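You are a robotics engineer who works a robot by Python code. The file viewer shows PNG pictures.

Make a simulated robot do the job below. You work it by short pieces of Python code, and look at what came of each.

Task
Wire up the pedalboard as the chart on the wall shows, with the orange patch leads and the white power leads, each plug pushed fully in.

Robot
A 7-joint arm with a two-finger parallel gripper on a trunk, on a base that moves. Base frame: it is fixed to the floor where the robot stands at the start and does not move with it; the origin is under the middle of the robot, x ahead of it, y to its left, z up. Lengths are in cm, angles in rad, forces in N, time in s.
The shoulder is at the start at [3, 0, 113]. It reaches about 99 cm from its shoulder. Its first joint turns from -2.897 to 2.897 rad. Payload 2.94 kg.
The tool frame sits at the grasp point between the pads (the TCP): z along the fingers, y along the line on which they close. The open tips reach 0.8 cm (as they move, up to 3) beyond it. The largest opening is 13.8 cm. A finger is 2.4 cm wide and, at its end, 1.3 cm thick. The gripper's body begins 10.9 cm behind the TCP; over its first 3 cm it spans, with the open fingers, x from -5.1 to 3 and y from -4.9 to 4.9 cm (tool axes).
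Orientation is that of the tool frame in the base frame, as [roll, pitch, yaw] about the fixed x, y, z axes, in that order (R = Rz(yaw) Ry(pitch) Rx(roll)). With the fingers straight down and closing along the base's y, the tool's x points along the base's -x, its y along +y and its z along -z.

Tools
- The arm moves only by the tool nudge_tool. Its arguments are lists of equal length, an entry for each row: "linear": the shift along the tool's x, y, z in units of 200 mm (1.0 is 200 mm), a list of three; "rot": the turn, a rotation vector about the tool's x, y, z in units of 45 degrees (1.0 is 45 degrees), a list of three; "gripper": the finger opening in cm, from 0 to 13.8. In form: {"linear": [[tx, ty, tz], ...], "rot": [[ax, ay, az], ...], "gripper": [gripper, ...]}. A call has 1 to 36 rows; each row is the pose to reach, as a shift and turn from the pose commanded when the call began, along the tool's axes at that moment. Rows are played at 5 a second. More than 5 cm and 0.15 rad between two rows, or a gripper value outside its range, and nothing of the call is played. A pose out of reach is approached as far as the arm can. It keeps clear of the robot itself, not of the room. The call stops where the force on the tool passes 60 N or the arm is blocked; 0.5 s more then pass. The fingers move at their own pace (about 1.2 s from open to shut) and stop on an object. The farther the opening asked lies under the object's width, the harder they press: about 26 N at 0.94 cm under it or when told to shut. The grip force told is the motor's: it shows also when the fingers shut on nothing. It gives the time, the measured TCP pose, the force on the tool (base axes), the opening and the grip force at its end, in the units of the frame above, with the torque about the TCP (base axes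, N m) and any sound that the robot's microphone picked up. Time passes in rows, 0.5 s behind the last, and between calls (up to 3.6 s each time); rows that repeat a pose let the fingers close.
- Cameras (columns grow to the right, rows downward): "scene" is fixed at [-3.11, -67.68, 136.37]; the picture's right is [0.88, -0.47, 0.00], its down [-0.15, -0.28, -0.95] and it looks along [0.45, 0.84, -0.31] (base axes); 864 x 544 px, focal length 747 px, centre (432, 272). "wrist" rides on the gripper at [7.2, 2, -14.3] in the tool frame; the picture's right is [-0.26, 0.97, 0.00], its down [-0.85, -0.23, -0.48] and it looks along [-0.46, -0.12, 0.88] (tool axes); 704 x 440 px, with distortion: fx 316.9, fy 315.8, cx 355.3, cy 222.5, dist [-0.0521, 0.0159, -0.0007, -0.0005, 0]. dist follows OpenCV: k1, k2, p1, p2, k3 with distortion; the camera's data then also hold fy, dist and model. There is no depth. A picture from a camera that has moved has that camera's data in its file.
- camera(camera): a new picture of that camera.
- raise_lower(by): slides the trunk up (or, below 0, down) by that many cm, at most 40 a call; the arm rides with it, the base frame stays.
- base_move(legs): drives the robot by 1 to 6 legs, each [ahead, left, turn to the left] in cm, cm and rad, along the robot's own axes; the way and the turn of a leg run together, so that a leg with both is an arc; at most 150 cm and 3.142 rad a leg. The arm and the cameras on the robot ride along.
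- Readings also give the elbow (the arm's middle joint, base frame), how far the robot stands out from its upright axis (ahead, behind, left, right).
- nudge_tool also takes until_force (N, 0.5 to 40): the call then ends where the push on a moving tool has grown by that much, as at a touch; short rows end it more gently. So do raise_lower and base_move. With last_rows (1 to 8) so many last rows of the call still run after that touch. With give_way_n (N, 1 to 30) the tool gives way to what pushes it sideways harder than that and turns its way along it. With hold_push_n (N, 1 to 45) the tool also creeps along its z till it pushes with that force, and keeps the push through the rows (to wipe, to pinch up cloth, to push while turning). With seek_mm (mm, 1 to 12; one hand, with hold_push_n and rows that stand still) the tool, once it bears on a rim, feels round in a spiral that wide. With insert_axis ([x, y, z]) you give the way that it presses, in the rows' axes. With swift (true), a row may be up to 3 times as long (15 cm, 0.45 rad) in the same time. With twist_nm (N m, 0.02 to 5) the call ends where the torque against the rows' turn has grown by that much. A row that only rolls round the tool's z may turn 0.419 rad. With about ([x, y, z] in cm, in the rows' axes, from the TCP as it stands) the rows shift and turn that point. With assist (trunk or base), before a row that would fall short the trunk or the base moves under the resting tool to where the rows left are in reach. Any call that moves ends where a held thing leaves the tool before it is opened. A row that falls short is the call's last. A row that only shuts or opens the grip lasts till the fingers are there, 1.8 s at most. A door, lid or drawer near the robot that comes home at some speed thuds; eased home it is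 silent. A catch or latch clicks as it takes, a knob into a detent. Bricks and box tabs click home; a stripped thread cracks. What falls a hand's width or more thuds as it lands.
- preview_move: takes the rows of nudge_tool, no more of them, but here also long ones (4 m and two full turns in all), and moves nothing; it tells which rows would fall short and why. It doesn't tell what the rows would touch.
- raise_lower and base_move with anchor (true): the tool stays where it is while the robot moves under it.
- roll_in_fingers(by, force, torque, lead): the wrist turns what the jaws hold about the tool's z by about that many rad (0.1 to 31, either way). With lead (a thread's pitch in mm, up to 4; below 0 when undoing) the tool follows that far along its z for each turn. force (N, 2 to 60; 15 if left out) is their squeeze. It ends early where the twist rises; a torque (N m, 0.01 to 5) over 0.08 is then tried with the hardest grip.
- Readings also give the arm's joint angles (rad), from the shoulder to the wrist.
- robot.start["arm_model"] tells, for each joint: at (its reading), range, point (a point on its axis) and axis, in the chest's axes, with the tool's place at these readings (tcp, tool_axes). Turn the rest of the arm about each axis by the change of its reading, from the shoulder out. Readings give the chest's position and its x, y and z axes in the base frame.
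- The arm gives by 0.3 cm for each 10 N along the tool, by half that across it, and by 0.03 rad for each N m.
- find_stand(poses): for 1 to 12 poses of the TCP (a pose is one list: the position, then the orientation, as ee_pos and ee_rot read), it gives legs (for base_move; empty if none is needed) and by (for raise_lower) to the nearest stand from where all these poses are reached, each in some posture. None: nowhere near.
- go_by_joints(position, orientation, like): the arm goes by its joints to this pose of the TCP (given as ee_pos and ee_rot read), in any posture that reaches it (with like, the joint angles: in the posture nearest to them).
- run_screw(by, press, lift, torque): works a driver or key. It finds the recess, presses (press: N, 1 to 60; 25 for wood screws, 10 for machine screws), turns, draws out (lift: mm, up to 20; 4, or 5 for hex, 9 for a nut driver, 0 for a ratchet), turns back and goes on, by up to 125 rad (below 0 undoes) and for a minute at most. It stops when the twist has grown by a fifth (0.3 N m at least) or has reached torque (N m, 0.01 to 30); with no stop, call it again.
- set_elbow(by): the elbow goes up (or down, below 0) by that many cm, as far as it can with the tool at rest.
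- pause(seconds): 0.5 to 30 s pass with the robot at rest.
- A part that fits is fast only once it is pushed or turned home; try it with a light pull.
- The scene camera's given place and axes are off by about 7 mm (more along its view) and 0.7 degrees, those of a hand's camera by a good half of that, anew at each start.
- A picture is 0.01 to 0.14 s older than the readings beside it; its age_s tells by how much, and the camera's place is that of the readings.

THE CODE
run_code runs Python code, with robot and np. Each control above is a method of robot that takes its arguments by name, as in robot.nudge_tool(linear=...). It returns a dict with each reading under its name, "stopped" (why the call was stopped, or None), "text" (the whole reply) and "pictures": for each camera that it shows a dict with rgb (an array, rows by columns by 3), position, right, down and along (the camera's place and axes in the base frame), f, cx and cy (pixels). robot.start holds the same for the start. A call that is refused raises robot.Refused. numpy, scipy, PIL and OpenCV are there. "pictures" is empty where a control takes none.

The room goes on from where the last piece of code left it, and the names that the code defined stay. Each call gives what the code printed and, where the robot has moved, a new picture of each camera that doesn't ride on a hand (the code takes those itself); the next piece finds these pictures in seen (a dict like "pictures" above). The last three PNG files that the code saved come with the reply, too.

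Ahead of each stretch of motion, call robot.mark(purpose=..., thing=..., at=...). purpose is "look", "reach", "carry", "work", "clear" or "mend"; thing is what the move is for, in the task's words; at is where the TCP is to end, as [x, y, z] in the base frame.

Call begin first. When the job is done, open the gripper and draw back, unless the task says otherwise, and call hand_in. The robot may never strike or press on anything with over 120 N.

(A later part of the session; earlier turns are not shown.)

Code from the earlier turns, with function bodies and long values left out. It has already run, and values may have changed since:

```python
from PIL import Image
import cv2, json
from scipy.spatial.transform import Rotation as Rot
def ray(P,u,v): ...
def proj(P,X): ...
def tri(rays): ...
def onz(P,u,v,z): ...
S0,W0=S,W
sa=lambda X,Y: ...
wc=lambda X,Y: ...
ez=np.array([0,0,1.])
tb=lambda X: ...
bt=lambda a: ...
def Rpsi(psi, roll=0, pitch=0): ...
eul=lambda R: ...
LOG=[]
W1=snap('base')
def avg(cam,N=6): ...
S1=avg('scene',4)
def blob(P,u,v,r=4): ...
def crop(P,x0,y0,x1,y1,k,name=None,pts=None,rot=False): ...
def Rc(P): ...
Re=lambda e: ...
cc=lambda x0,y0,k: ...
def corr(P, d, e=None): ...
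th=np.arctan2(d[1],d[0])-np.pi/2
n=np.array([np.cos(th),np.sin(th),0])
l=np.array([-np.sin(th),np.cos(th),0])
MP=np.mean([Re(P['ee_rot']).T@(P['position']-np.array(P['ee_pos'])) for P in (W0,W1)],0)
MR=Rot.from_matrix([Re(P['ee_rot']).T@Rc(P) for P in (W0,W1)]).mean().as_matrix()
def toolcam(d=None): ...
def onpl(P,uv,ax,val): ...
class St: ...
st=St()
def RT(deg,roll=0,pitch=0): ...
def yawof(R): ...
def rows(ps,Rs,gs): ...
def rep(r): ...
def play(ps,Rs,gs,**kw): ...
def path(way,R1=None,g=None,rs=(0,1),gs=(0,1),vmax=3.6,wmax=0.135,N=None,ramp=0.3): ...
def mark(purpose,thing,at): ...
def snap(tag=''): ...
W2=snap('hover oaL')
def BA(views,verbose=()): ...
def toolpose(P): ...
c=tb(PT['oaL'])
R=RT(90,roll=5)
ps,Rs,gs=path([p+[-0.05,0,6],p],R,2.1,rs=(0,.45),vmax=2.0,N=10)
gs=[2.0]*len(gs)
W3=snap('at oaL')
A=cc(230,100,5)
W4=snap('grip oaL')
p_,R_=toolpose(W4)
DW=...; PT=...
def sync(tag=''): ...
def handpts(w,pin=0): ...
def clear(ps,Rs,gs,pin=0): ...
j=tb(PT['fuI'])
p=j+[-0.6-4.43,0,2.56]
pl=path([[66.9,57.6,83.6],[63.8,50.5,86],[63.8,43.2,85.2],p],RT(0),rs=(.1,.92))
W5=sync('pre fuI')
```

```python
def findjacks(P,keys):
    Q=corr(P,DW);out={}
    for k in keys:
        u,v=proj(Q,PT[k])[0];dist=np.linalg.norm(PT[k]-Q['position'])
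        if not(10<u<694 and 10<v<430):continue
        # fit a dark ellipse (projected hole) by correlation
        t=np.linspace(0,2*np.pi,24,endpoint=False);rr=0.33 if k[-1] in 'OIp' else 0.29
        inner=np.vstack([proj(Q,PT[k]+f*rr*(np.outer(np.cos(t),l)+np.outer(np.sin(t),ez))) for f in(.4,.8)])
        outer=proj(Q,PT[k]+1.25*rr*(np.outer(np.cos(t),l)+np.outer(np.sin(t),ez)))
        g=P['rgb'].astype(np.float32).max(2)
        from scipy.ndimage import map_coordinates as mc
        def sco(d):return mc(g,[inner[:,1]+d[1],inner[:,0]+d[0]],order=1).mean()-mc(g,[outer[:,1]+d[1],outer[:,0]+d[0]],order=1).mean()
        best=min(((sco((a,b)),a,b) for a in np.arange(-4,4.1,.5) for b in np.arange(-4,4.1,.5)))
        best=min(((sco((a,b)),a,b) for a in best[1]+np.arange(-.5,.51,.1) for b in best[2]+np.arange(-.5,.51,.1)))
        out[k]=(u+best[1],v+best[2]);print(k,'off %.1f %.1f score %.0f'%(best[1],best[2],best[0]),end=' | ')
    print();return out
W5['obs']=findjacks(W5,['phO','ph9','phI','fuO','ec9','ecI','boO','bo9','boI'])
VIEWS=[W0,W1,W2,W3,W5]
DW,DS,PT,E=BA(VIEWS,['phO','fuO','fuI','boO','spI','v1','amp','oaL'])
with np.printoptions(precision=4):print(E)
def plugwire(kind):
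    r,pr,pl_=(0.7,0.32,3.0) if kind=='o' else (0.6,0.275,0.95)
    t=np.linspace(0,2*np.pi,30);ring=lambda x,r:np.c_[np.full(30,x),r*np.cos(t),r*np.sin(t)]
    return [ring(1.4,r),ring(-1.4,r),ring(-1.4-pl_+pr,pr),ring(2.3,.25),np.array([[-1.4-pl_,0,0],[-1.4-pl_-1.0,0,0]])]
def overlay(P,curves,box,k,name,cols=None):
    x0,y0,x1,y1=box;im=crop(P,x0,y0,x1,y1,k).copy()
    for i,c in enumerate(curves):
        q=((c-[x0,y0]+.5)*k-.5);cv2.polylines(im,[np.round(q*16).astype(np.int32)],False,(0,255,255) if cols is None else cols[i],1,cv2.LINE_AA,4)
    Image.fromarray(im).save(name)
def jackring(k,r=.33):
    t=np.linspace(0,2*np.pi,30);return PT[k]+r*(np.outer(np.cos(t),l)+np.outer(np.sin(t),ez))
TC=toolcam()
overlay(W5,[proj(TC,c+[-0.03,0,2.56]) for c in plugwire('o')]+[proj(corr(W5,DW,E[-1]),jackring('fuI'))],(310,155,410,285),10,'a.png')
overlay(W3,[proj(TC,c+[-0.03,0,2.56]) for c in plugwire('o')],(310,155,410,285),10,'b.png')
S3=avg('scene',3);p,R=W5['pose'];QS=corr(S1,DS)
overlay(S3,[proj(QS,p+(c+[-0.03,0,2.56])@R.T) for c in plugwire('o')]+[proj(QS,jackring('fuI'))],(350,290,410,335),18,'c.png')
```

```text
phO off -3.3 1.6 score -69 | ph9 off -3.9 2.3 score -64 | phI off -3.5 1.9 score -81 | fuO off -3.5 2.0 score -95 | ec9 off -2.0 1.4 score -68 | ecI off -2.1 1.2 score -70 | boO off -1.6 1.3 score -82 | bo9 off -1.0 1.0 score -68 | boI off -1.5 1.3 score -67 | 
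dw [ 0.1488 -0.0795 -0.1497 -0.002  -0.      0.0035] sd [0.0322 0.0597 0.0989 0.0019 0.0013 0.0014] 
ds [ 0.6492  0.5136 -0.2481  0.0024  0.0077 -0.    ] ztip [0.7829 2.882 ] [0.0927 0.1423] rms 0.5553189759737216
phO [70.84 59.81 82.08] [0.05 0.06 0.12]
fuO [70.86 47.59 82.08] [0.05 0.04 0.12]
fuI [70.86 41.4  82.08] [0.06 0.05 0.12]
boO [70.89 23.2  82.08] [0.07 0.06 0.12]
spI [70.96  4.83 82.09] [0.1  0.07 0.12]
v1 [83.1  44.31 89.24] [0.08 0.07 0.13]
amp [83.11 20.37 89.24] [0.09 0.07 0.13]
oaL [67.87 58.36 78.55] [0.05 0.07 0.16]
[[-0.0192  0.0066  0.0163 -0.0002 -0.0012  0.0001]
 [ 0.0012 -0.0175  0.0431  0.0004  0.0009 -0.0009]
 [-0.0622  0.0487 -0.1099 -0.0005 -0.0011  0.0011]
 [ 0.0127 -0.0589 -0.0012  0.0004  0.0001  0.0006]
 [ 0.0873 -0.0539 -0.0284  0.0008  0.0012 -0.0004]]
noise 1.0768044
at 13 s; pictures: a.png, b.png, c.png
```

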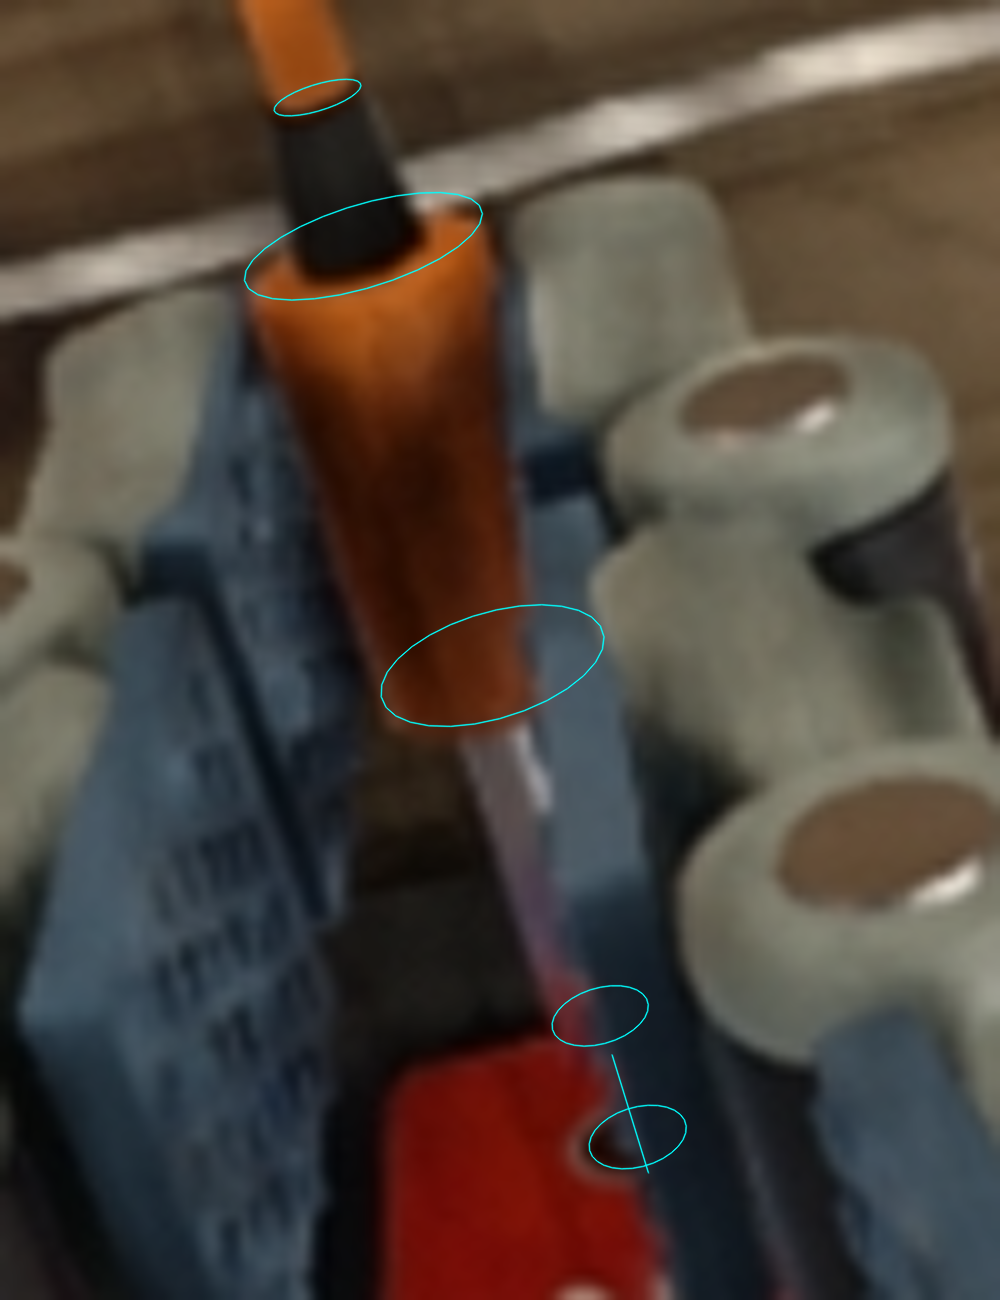

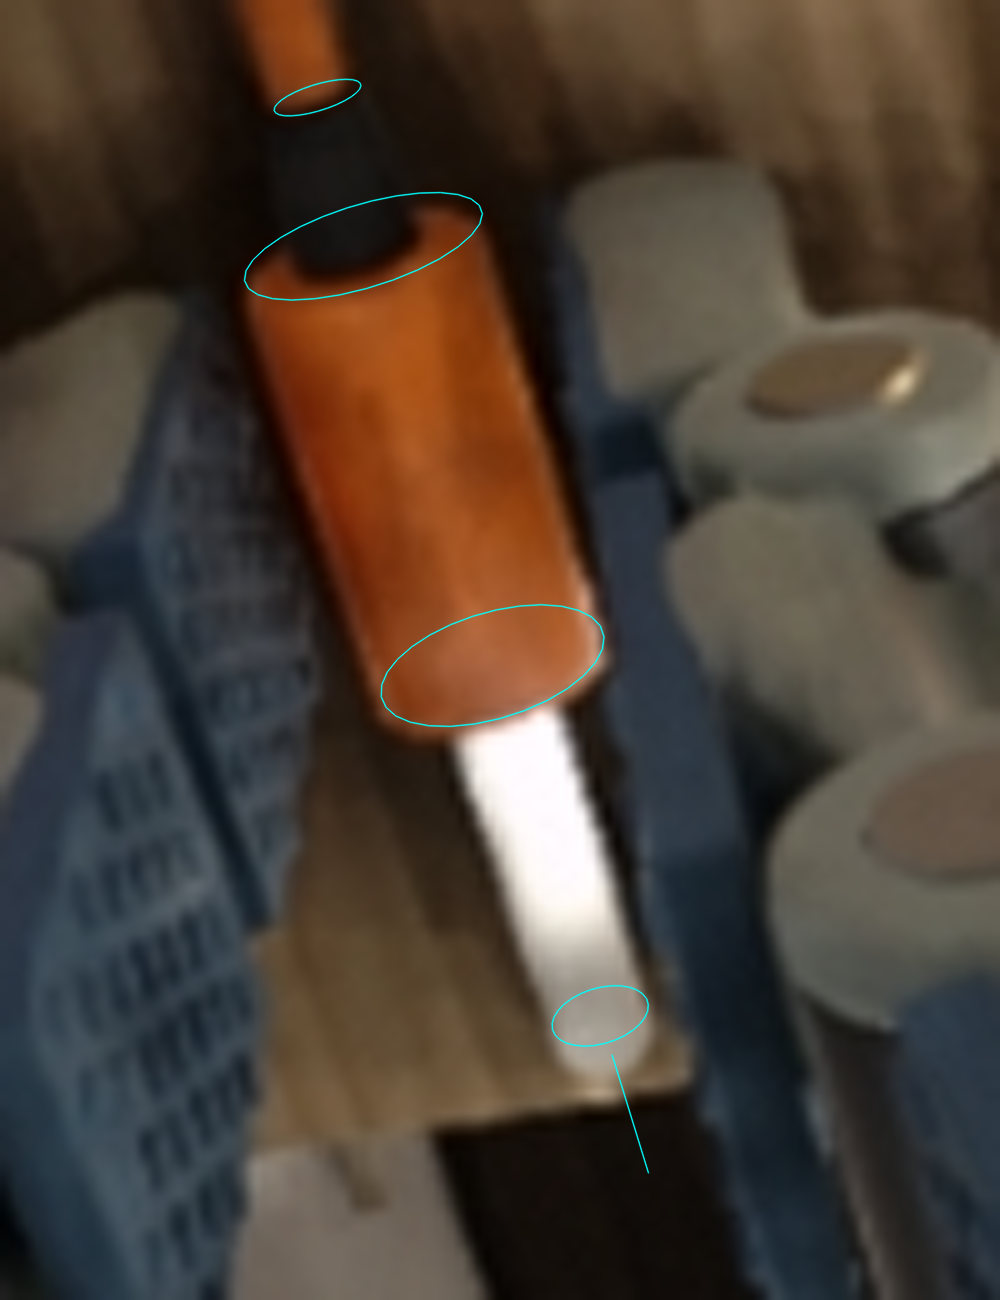

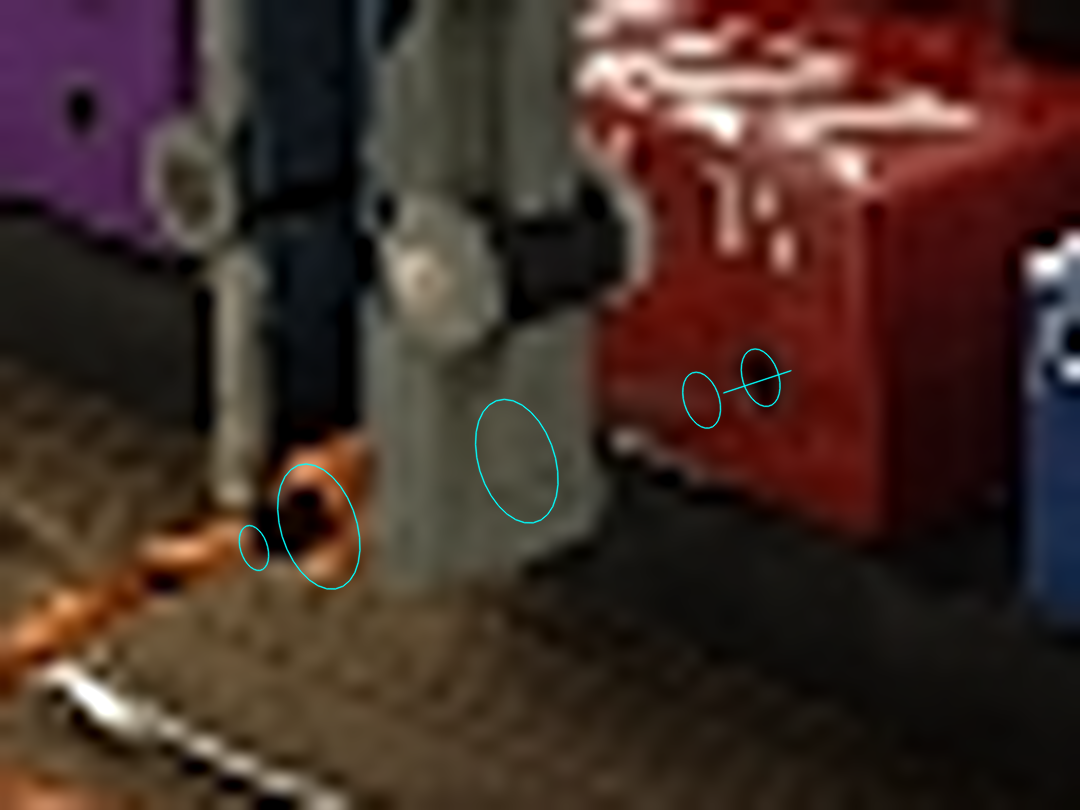

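```python
def intool(P,X,e=None):
    Q=corr(P,DW,e);tc=toolcam();return tc['position']+Rc(tc)@(Rc(Q).T@(X-Q['position']))
jt=intool(W5,PT['fuI'],E[-1]);print('jack in tool',jt)
def insert(jt,plug,pin,thing,F=18,over=0.4):
    """jt: jack in the tool frame, plug: body centre in the tool frame"""
    R1=RT(0);jw=st.p+st.R@jt
    pe=jw-R1@(np.array(plug)+[-1.4,0,0]);d=(pe-st.p)@n;gap=d-pin
    lat=pe-st.p-n*d;print('travel %.2f gap %.2f side'%(d,gap),tb(lat))
    s=[max(gap-0.25,0.05)]
    while s[-1]<d+over-1e-6: s.append(min(s[-1]+(0.45 if s[-1]<d-0.6 else 0.2),d+over))
    ps=[st.p+lat+n*x for x in s];mark('work',thing,tb(pe));st.pe=pe
    r=play(ps,[R1]*len(ps),[st.g]*len(ps),until_force=F);print('past home by %.2f'%((np.array(r['ee_pos'])-pe)@n));return r
insert(jt,[-0.05,0,2.48],3.0,'orange plug into FUZZ IN')
W6=sync('in fuI');crop(W6,260,140,460,340,6,'c.png');S3=avg('scene',3);crop(S3,350,280,430,340,14,'a.png');
```

```text
jack in tool [-5.13 -0.    2.58]
travel 3.68 gap 0.68 side [ 0.    0.02 -0.1 ]
t 16.2 tcp [69.42 41.52 84.48] yaw -0.1 lean [-0.69 -0.2 ] err [-0.43  0.25 -0.09] F [-9.79  1.74  2.1 ] M [0.02 0.13 0.03] w 1.38 25.6  
   ["joints allow a turn about the tool's z of: [3.491, -3.84]", 'heard: snap']
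past home by -0.03
settled [69.41 41.33 84.64] yaw -0.2 lean [-0.65 -0.26]
noise 1.0768943
at 16 s; pictures: scene, c.png, a.png
```

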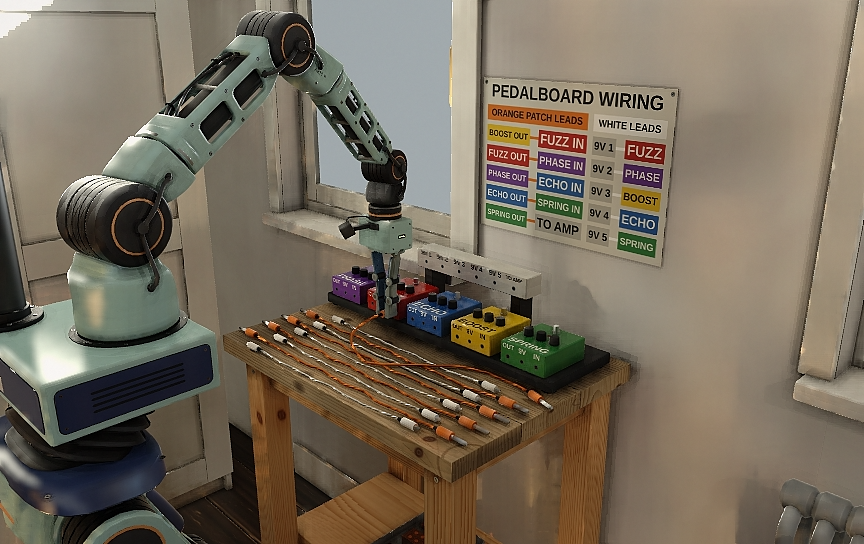

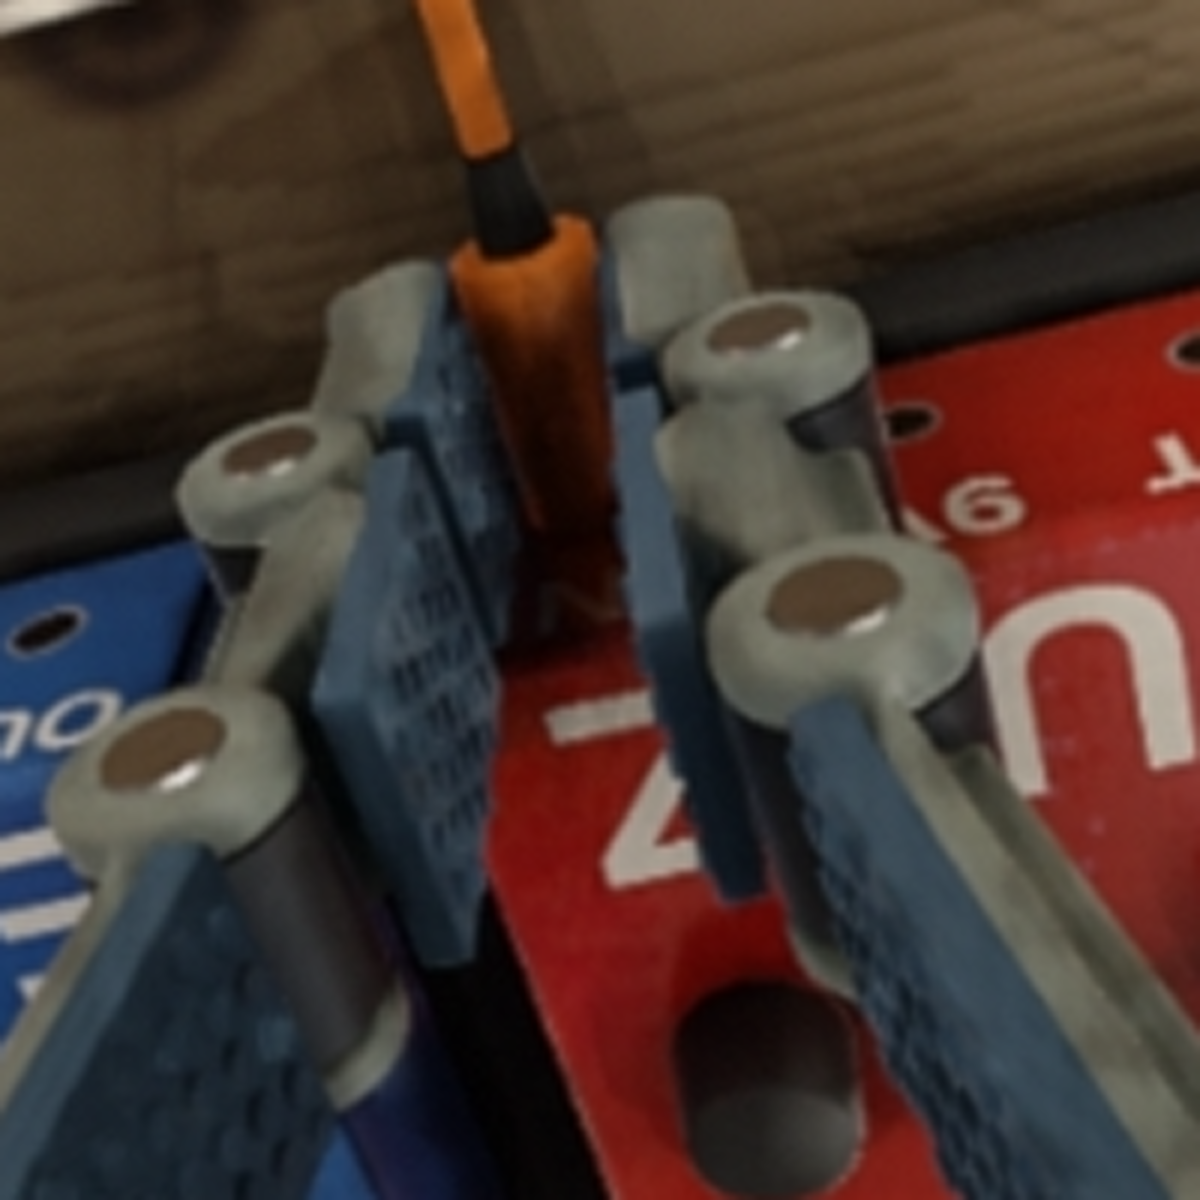

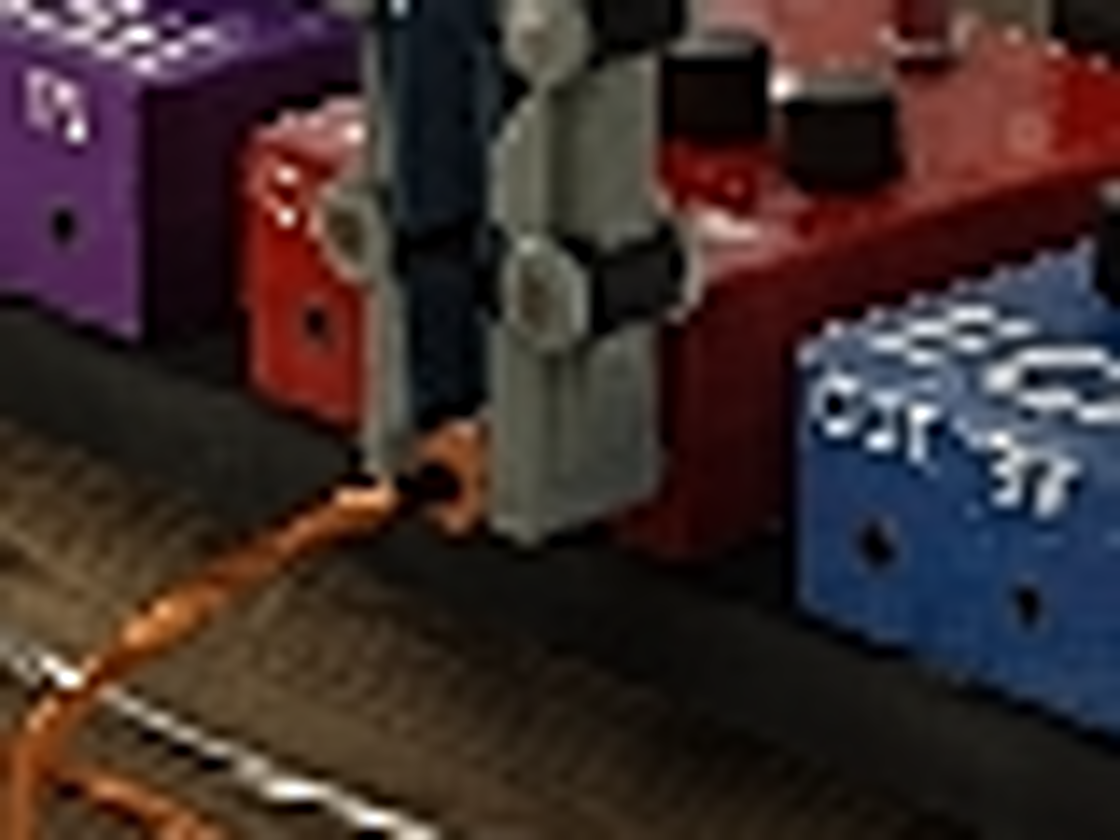

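```python
st.p=st.pe+0.4*n;st.R=RT(0)
mark('work','orange plug in FUZZ IN, light pull',tb(st.pe))
p=st.pe-0.14*n
play([st.pe+0.1*n,p,p],[st.R]*3,[st.g]*3)
P=snap();print(tb(toolpose(P)[0]))
S3=avg('scene',3);crop(S3,440,340,580,450,9,'a.png');crop(P,0,0,704,440,2,'b.png');
```

```text
t 16.9 tcp [69.41 41.52 84.45] yaw -0.2 lean [-0.   -0.21] err [ 0.1   0.24 -0.12] F [ 0.42  2.68 -0.1 ] M [0.02 0.03 0.03] w 1.38 25.4  
   ["joints allow a turn about the tool's z of: [3.491, -3.84]"]
[69.34 41.33 84.59]
noise 1.0781878
at 17 s; pictures: scene, a.png, b.png
```

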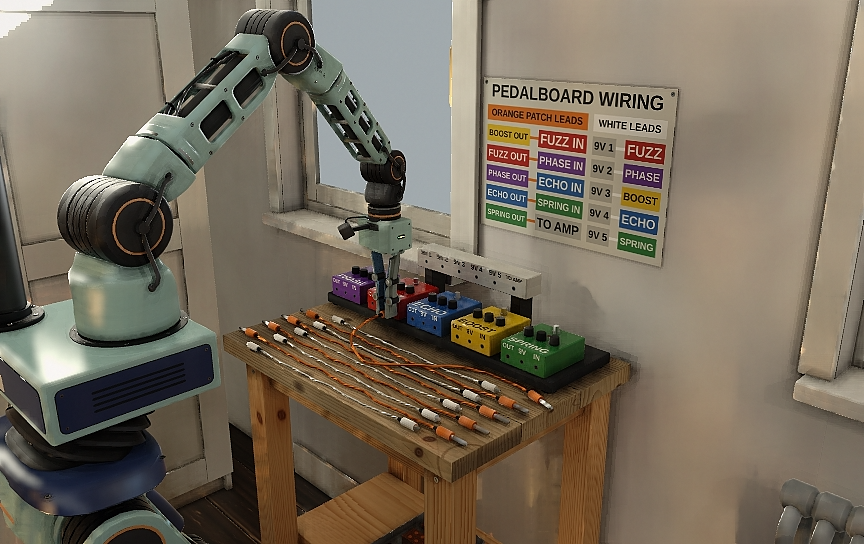

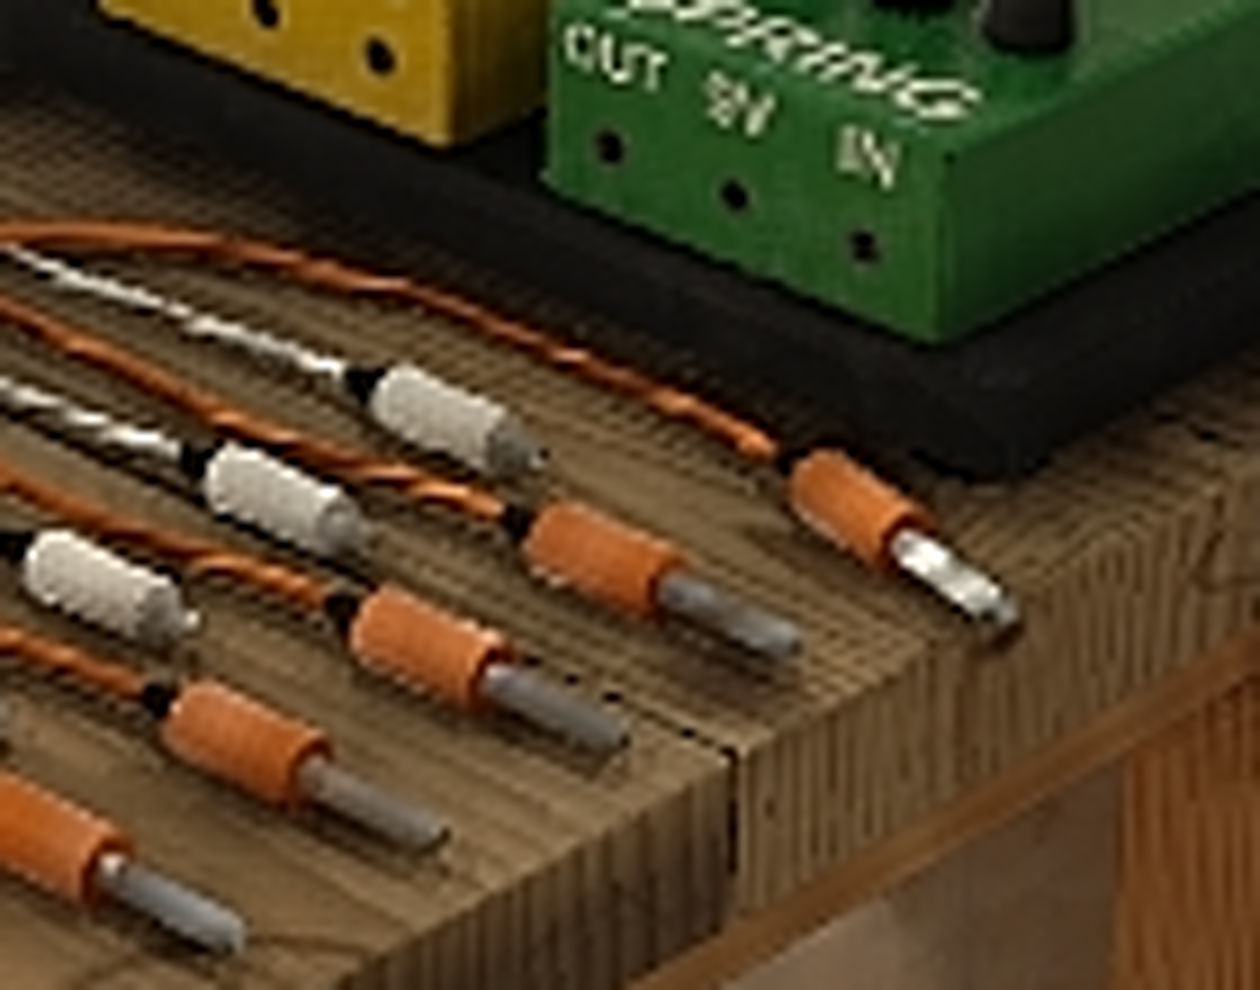

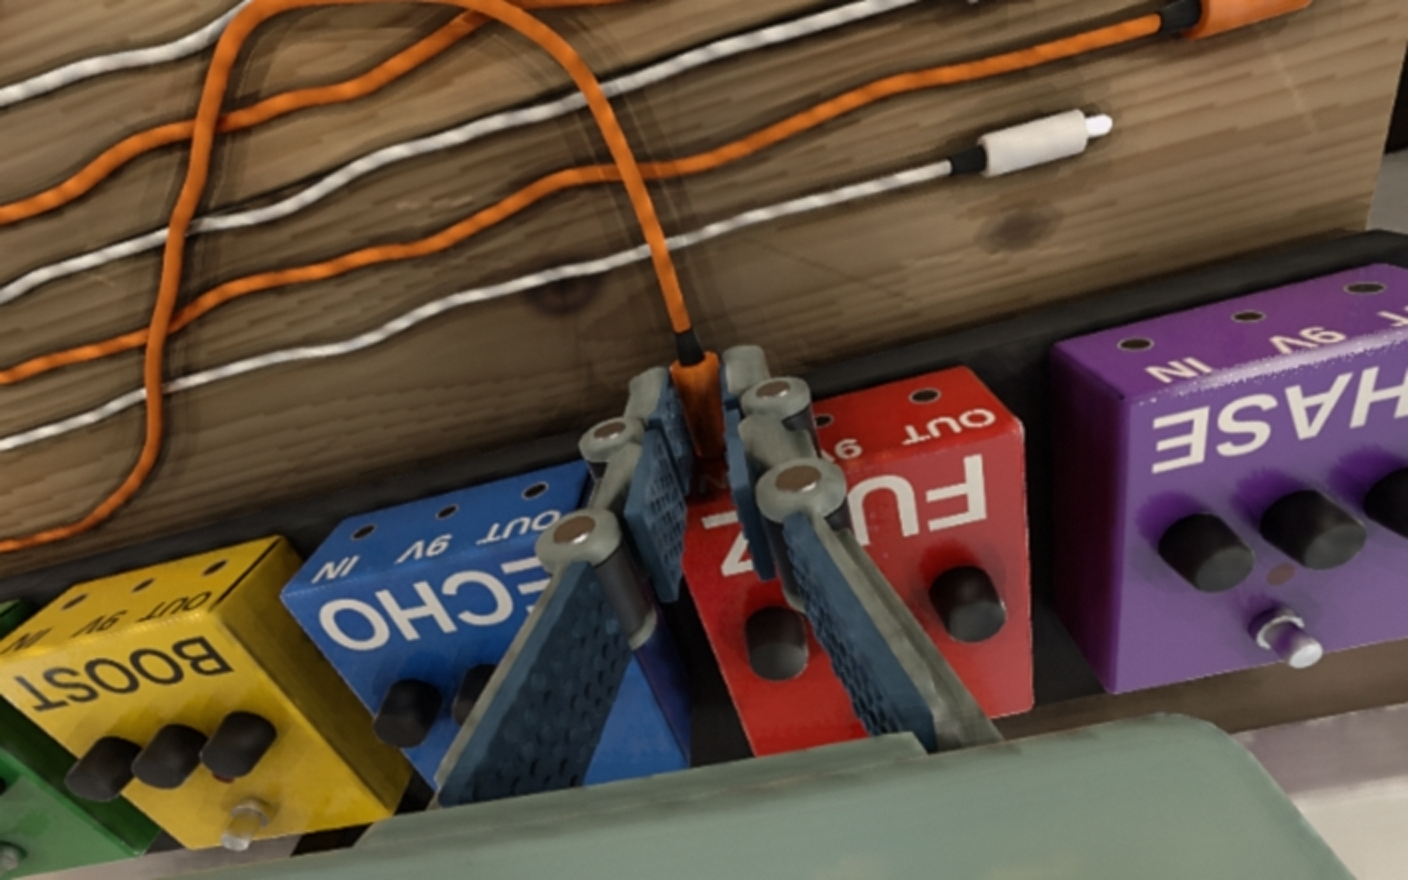

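```python
from scipy.optimize import minimize
from scipy.ndimage import map_coordinates as mc, gaussian_filter
ZT=77.86;RAD={'o':0.7,'w':0.6};PIN={'o':3.0,'w':0.95}
def mask(P,kind):
    I=P['rgb'].astype(np.float32);R_,G_,B_=I[...,0],I[...,1],I[...,2];sg=lambda x:1/(1+np.exp(-np.clip(x,-30,30)))
    if kind=='o': return sg(((R_-G_)/(R_+G_+B_+15)-0.165)/0.02)*sg((G_/(R_+1)-0.27)/0.03)*sg((G_-B_+2)/3)
    return sg((B_/(R_+1)-0.74)/0.03)*sg((B_-85)/12)
def plugR(yaw,pitch=0): return Rpsi(th+np.radians(yaw))@Rot.from_euler('y',pitch,degrees=True).as_matrix()
def hullscore(Q,M,c,R,kind,wide=1.0):
    wr=plugwire(kind);q=proj(Q,c+np.vstack(wr[:2])@R.T)
    h=cv2.convexHull(q.astype(np.float32))[:,0,:].astype(float)
    x0,y0=np.floor(h.min(0)-3).astype(int);x1,y1=np.ceil(h.max(0)+3).astype(int)
    x0=max(x0,0);y0=max(y0,0);x1=min(x1,M.shape[1]);y1=min(y1,M.shape[0])
    if x1<=x0 or y1<=y0:return 0
    yy,xx=np.mgrid[y0:y1,x0:x1];e=np.roll(h,-1,0)-h;L=np.linalg.norm(e,axis=1);ok=L>1e-4
    nr=np.c_[e[:,1],-e[:,0]][ok]/L[ok,None];hh=h[ok]
    if ((hh-hh.mean(0))*nr).sum()<0:nr=-nr
    sd=(xx[...,None]*nr[:,0]+yy[...,None]*nr[:,1]-(hh*nr).sum(1)).max(-1)
    return (np.clip(0.5-sd/1.5,0,1)*(M[y0:y1,x0:x1]-0.5)).sum()
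def fitplug(Q,kind,a,b,yaw,z=None,rng=0.8,show='c.png',k=8):
    M=mask(Q,kind);z=ZT+RAD[kind] if z is None else z
    f=lambda x:-hullscore(Q,M,bt([x[0],x[1],z]),plugR(x[2]*20),kind)
    x0=min(([a+i,b+j,yaw/20] for i in np.linspace(-rng,rng,7) for j in np.linspace(-rng,rng,7)),key=f)
    o=minimize(f,x0,method='Nelder-Mead',options=dict(initial_simplex=np.vstack([x0,x0+0.25*np.eye(3)]),xatol=.003,fatol=.02))
    c=np.array([o.x[0],o.x[1],z]);y=o.x[2]*20;print('plug',c,'yaw %.1f score %.0f'%(y,-o.fun))
    if show:showplug(Q,kind,c,y,show,k)
    return c,y
def showplug(Q,kind,c,y,name,k=8,pitch=0,h=60):
    u,v=proj(Q,bt(c))[0].astype(int);H,Wd=Q['rgb'].shape[:2]
    overlay(Q,[proj(Q,bt(c)+w_@plugR(y,pitch).T) for w_ in plugwire(kind)[:4]],(max(u-h,0),max(v-h,0),min(u+h,Wd),min(v+h,H)),k,name)
def scene(N=3):
    ims=[robot.camera(camera='scene')['pictures']['scene'] for i in range(N)]
    P=dict(ims[0]);P['rgb']=np.mean([i['rgb'] for i in ims],0).round().astype(np.uint8);return corr(P,DS)
A=cc(440,340,9);QS=corr(S3,DS)
c0=tb(onz(QS,*A(862,508),78.56));t0=tb(onz(QS,*A(1005,615),78.56));y0=np.degrees(np.arctan2(*(t0-c0)[[1,0]]));print(c0,t0,y0)
def grasp_pose(c,yaw,kind,roll=0,yoff=0,xoff=-0.15):
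    R=RT(yaw,roll=roll);zt=(81.0-ZT-RAD[kind])+0.02*abs(roll)
    return tb(bt(c)-R@np.array([xoff,yoff,zt])),R
def look(tag=''):
    P=snap(tag);p,R=toolpose(P);pe=np.array(st.r['ee_pos']);Re_=Re(st.r['ee_rot'])
    # blend commanded, arm reading and camera reading
    pb=0.3*st.p+0.3*pe+0.4*p;Rb=Rot.from_matrix([st.R,Re_,R]).mean([.2,.35,.45]).as_matrix()
    print('cam-cmd',tb(p-st.p),'ee-cmd',tb(pe-st.p))
    P['pose']=(pb,Rb);Q=dict(P);Q['position']=pb+Rb@MP;Q['right'],Q['down'],Q['along']=(Rb@MR).T
    st.p,st.R=pb,Rb;return corr(Q,DW)
gp,gR=grasp_pose(c0,y0,'o',roll=-5);hov=gp+[-0.3,0,5]
here=tb(st.p)
mark('clear','orange plug in FUZZ IN',here+[-1,0,4])
pl=path([here+[-0.3,0,2.0],[66,35,89.5],[65,14,90],hov+[-.5,1,1.5],hov],gR,2.0,rs=(.2,.95));clear(*pl)
play([st.p]*2,[st.R]*2,[2.05]*2)
mark('reach','orange patch lead, right plug',hov)
pl=(pl[0],pl[1],[2.05]*len(pl[0]))
play(*pl);Q=look('hover oaR');crop(Q,0,0,704,440,2,'b.png')
c,y=fitplug(Q,'o',c0[0],c0[1],y0)
```

```text
[68.27  2.53 78.56] [66.91 -1.76 78.56] -107.52994893697277
rows 22 clear {'pedals': 0.12, 'knobs': 3.27, 'bar': 9.22}
t 17.7 tcp [69.33 41.31 84.53] yaw -0.2 lean [-0.   -0.21] err [ 0.01  0.04 -0.04] F [ 0.92 -0.04  0.1 ] M [-0.02 -0.    0.02] w 2.07 0.1  
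   ['mean force: [0.48, 0.67, -0.5]', "joints allow a turn about the tool's z of: [3.491, -3.84]"]
t 22.6 tcp [67.78  2.81 86.16] yaw -107.7 lean [ 4.74 -1.81] err [-0.02  0.07  0.07] F [-0.14  0.25 -0.3 ] M [0.01 0.02 0.  ] w 2.07 0.0  
   ["joints allow a turn about the tool's z of: [2.269, -5.061]"]
cam-cmd [0.01 0.03 0.07] ee-cmd [-0.02  0.07  0.07]
plug [68.07  2.21 78.56] yaw -106.6 score 345
at 23 s; pictures: scene, b.png, c.png
```

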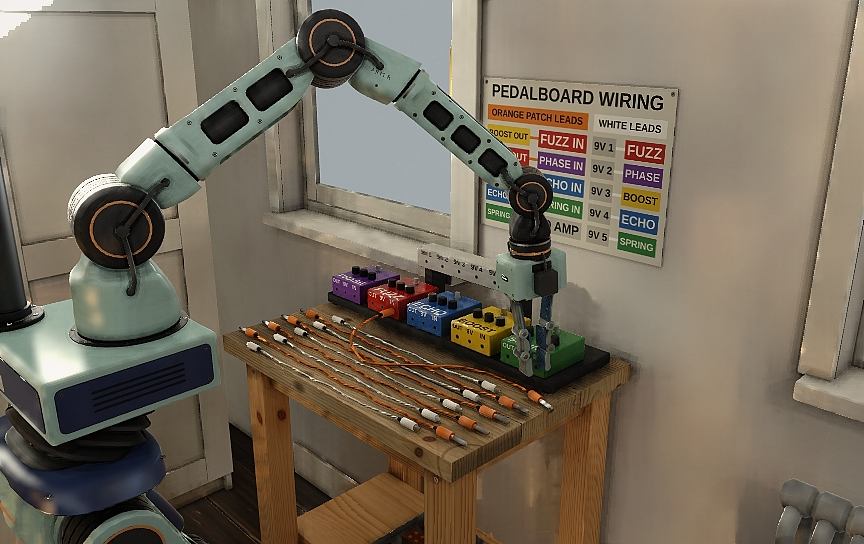

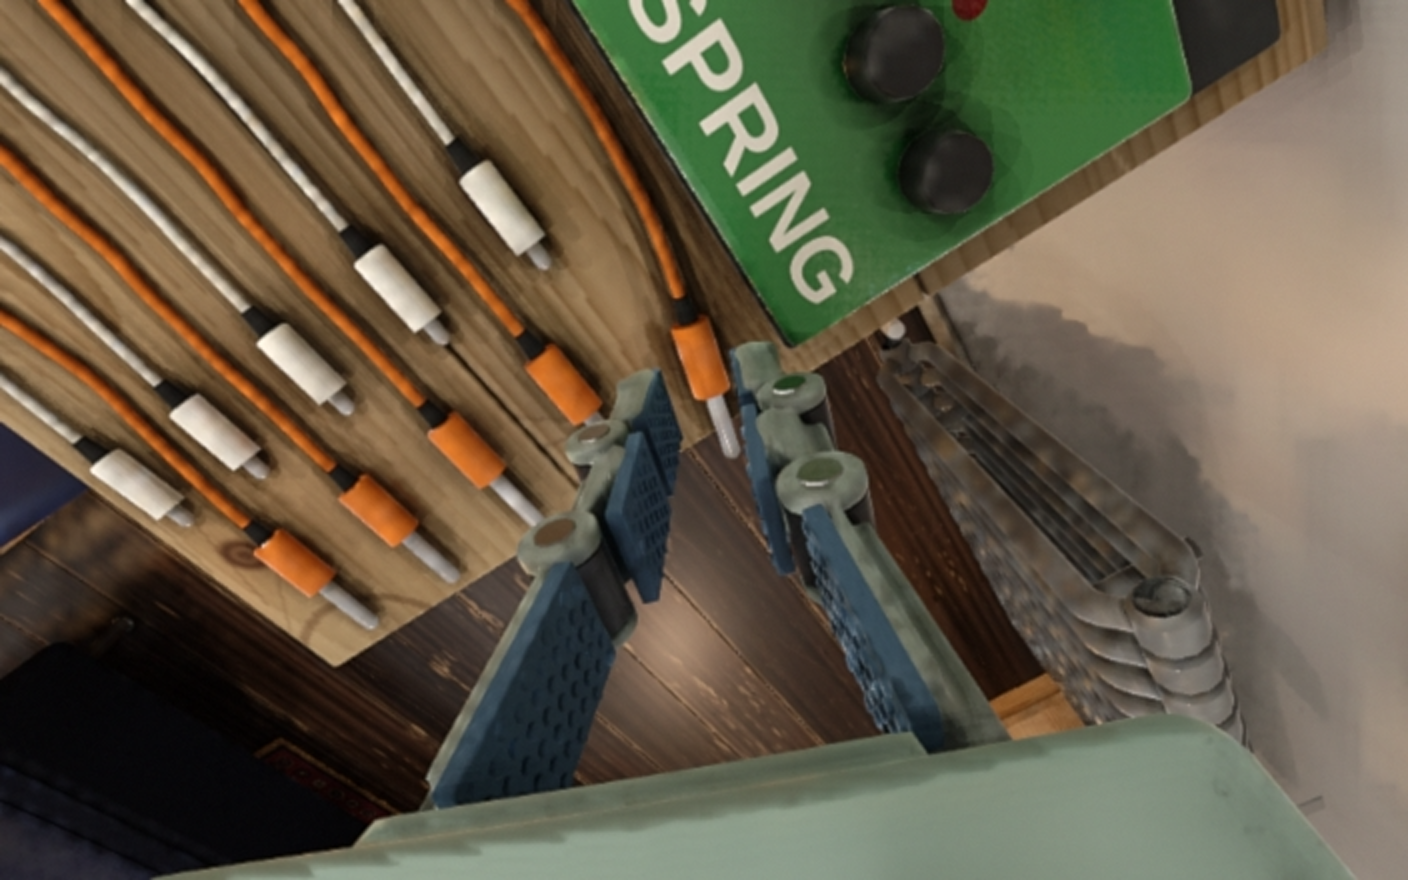

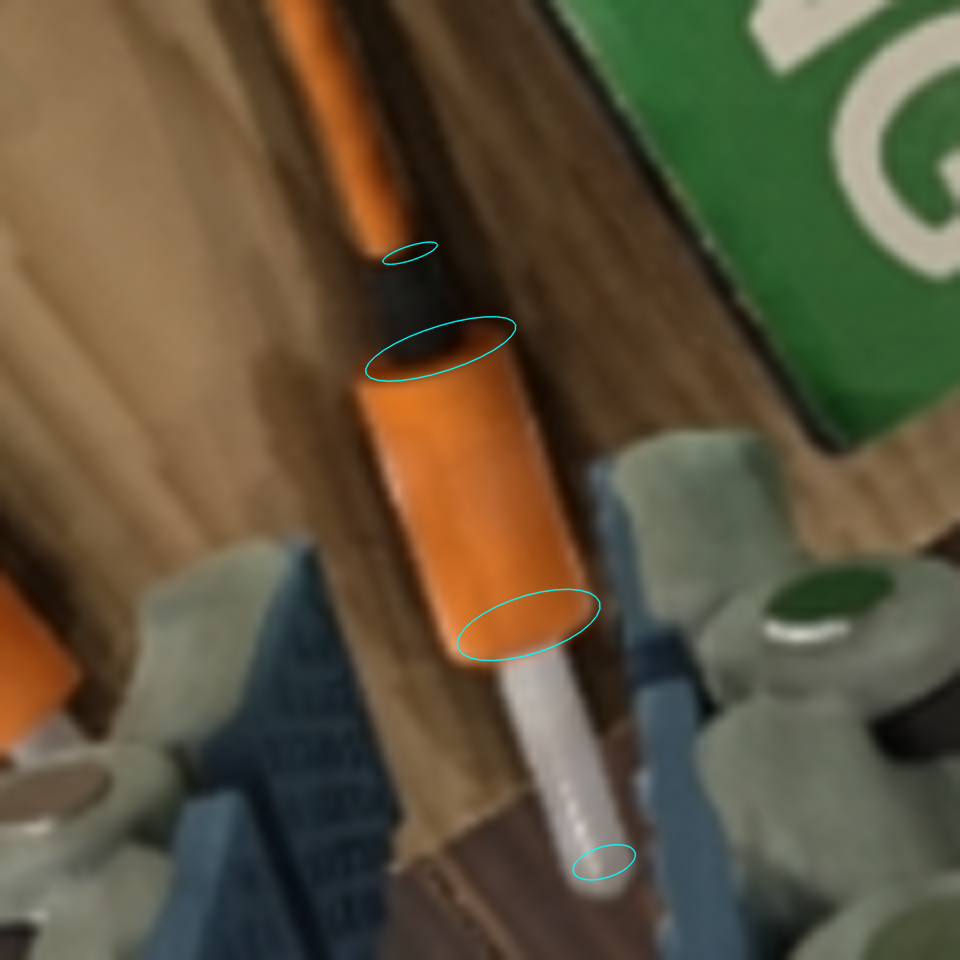

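```python
def mask(P,kind,dark=False):
    I=P['rgb'].astype(np.float32);R_,G_,B_=I[...,0],I[...,1],I[...,2];sg=lambda x:1/(1+np.exp(-np.clip(x,-30,30)))
    if kind=='o': return sg(((R_-G_)/(R_+G_+B_+15)-0.15)/0.02)*sg((G_/(R_+1)-0.25)/0.03)*sg((G_-B_+2)/3)*sg((R_-(40 if dark else 95))/8)
    return sg((B_/(R_+1)-0.74)/0.03)*sg((B_-85)/12)
c,y=fitplug(Q,'o',c[0],c[1],y,show=None)
V=LOG[-1];V['obs']={}
for k in ['ocR','odR','oeR','waR','wbR','wcR','wdR','weR']:
    q=tb(PT[k]);cc_,yy_=fitplug(Q,k[0],q[0],q[1],-90,rng=.3,show=None);print('   vs',q);V['obs'][k]=tuple(proj(Q,bt(cc_))[0])
V['obs']['knot']=wc(236,553);V['obs']['cornR']=wc(337,666)
VIEWS.append(V)
DW,DS,PT,E=BA(VIEWS,['phO','fuO','fuI','boO','spI','v1','amp','oaL','waR','weR','knot'])
Q=corr(V,DW,E[-1]);c,y=fitplug(Q,'o',c[0],c[1],y,show=None)
Q5=corr(W5,DW,E[4]);G5=dict(Q5);G5['rgb']=(np.clip(W5['rgb']/255.,0,1)**0.45*255).astype(np.uint8)
ln=lambda a,z,b0=52,b1=63:bt(np.c_[np.full(12,a),np.linspace(b0,b1,12),np.full(12,z)])
overlay(G5,[proj(Q5,ln(70.85,80.7,52,56)),proj(Q5,ln(70.35,80.7,52,56)),proj(Q5,ln(70.35,78.7,52,56)),proj(Q5,ln(70.85,84.7,52,56))],(510,150,704,270),7,'a.png')
SS=scene();G5=dict(SS);G5['rgb']=(np.clip(S1['rgb']/255.,0,1)**0.45*255).astype(np.uint8)
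overlay(G5,[proj(SS,ln(70.95,80.7,6,10)),proj(SS,ln(70.45,80.7,6,10)),proj(SS,ln(70.45,78.7,6,10)),proj(SS,ln(70.95,84.7,6,10))],(490,340,580,410),12,'b.png')
```

```text
plug [67.92  2.16 78.56] yaw -104.9 score 303
plug [58.52  4.18 78.56] yaw -88.8 score 308
   vs [58.43  4.33 78.72]
plug [53.84  4.2  78.56] yaw -90.0 score 293
   vs [53.77  4.27 78.67]
plug [49.16  4.41 78.56] yaw -86.5 score 286
   vs [49.11  4.46 78.67]
plug [65.44 10.13 78.46] yaw -89.8 score 319
   vs [65.48 10.22 78.61]
plug [60.82 10.13 78.46] yaw -89.9 score 266
   vs [60.87 10.21 78.55]
plug [56.13 10.12 78.46] yaw -89.4 score 271
   vs [56.16 10.16 78.55]
plug [51.45 10.12 78.46] yaw -90.7 score 219
   vs [51.46 10.15 78.52]
plug [47.23 10.37 78.46] yaw -87.8 score 211
   vs [47.25 10.36 78.45]
dw [ 0.1345 -0.0733 -0.1535 -0.0018  0.0003  0.0033] sd [0.0301 0.0585 0.0968 0.0017 0.0012 0.0011] 
ds [ 0.7359  0.3576 -0.414   0.0013  0.0074  0.0009] ztip [0.7811 2.8753] [0.0924 0.1387] rms 0.6329602876658722
phO [70.86 59.82 82.06] [0.04 0.05 0.12]
fuO [70.88 47.58 82.06] [0.04 0.03 0.12]
fuI [70.89 41.38 82.06] [0.05 0.04 0.12]
boO [70.92 23.17 82.06] [0.05 0.04 0.12]
spI [70.99  4.78 82.06] [0.07 0.06 0.12]
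v1 [83.15 44.3  89.22] [0.07 0.06 0.13]
amp [83.16 20.32 89.22] [0.07 0.06 0.13]
oaL [67.88 58.36 78.54] [0.04 0.06 0.16]
waR [65.47 10.14 78.62] [0.05 0.04 0.14]
weR [47.24 10.35 78.49] [0.06 0.05 0.12]
knot [47.05  5.94 77.91] [0.07 0.06 0.13]
plug [67.92  2.16 78.56] yaw -104.9 score 303
at 23 s; pictures: a.png, b.png
```

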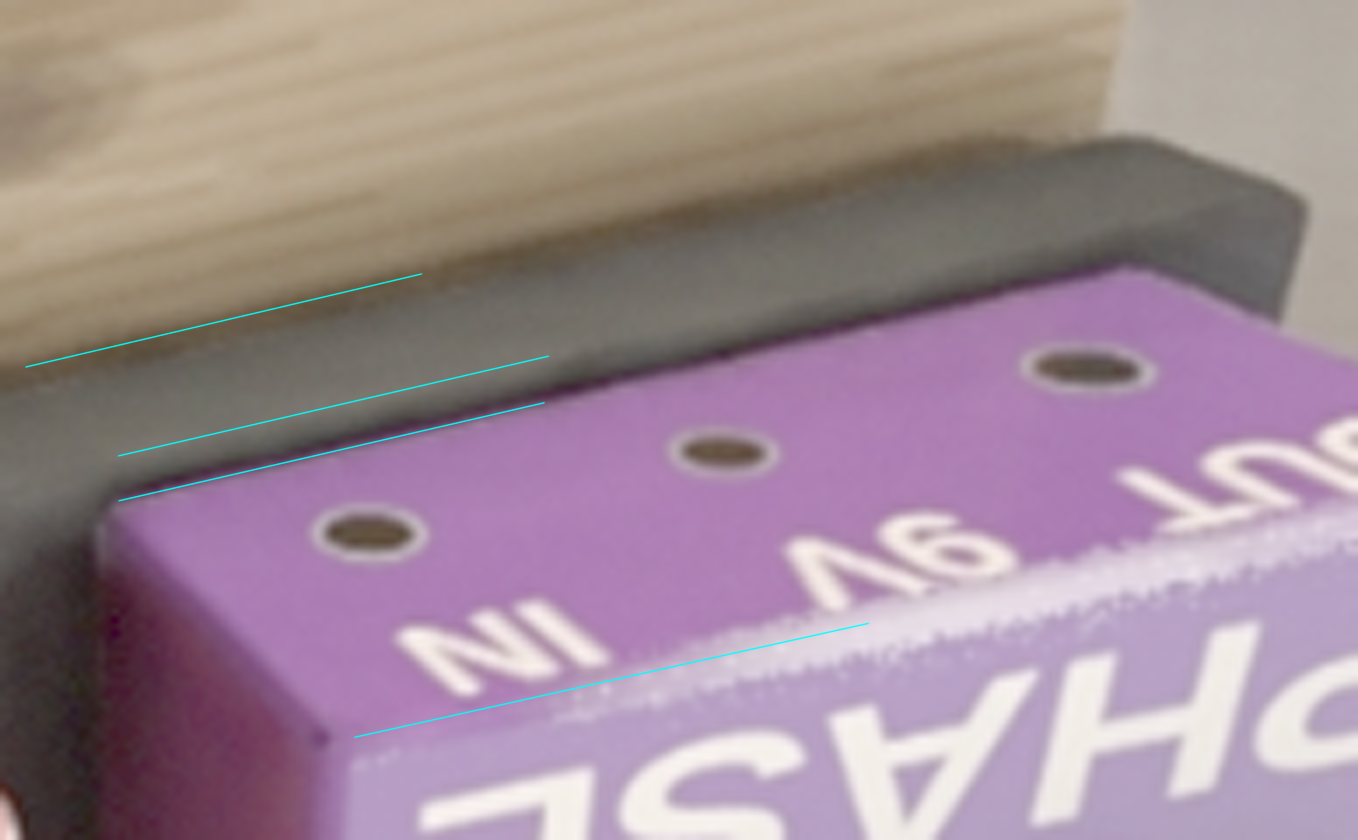

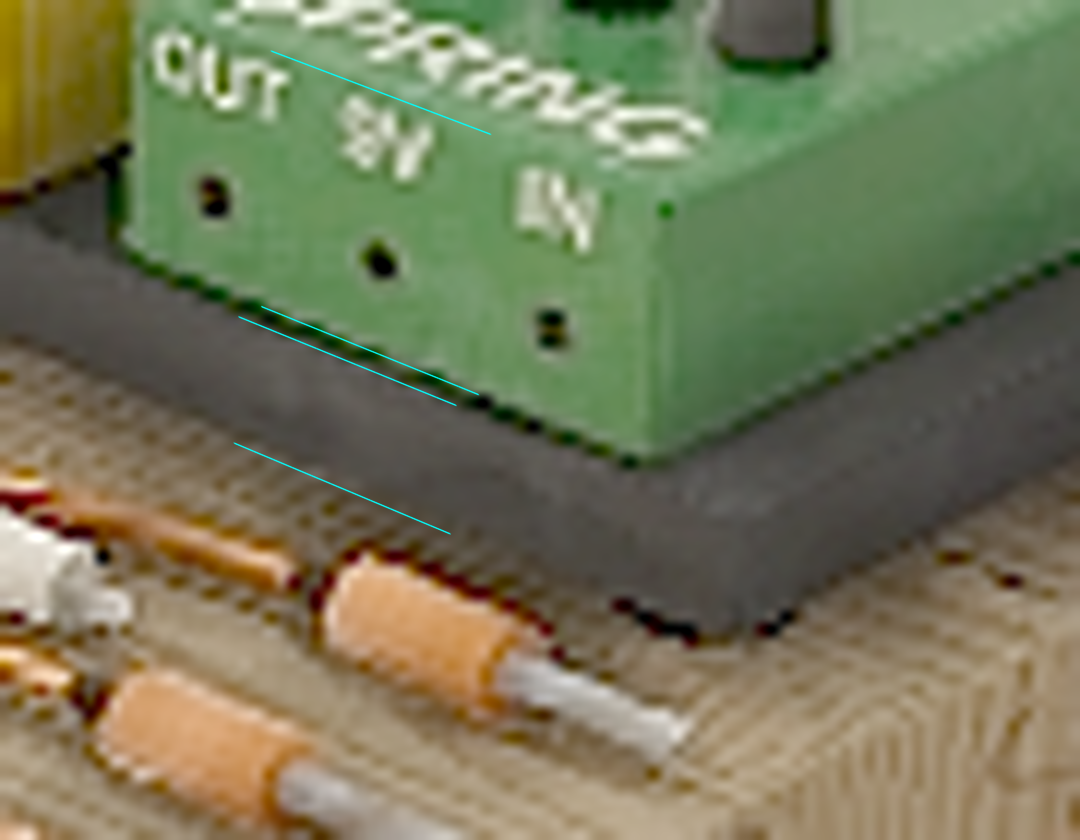

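```python
def grab(c,yaw,kind,thing,roll=0,yoff=0,xoff=-0.15,guard=None,dz=0):
    gp,gR=grasp_pose(c,yaw,kind,roll,yoff,xoff);gp[2]+=dz;here=tb(st.p)
    mid=gp+[0,0,min(2.2,(here[2]-gp[2])*0.5)]
    ps,Rs,gs=path([mid,gp],gR,rs=(0,.55),vmax=1.8);clear(ps,Rs,gs)
    mark('reach',thing,gp);gc=2*RAD[kind]-1.1
    kw=dict(until_force=guard) if guard else {}
    r=play(ps+[ps[-1]]*4,Rs+[gR]*4,gs+[gs[-1]]+[gc]*3,**kw)
    st.hold=gR.T@(bt(c)-bt(gp));st.hold[1]=0
    return r
def prepose(key,kind,gap=0.6):
    return tb(PT[key])+[-gap-PIN[kind]-1.4+st.hold[0],0,st.hold[2]]
r=grab(c,-103,'o','orange patch lead, right plug',roll=-7,yoff=0.1,guard=6,dz=0.05);print(st.hold)
P=snap();crop(P,260,140,460,340,5,'c.png');
```

```text
rows 5 clear {'pedals': -0.08, 'knobs': 3.28, 'bar': 17.25}
t 25.9 tcp [67.6   2.47 81.21] yaw -103.0 lean [ 6.71 -1.31] err [0.05 0.06 0.05] F [-0.15 -0.17  0.6 ] M [-0.01 -0.02 -0.04] w 1.38 24.7  
   ['mean force: [0.09, 0.14, -0.07]', "joints allow a turn about the tool's z of: [2.443, -4.887]"]
[-0.15  0.    2.63]
at 26 s; pictures: scene, c.png
```

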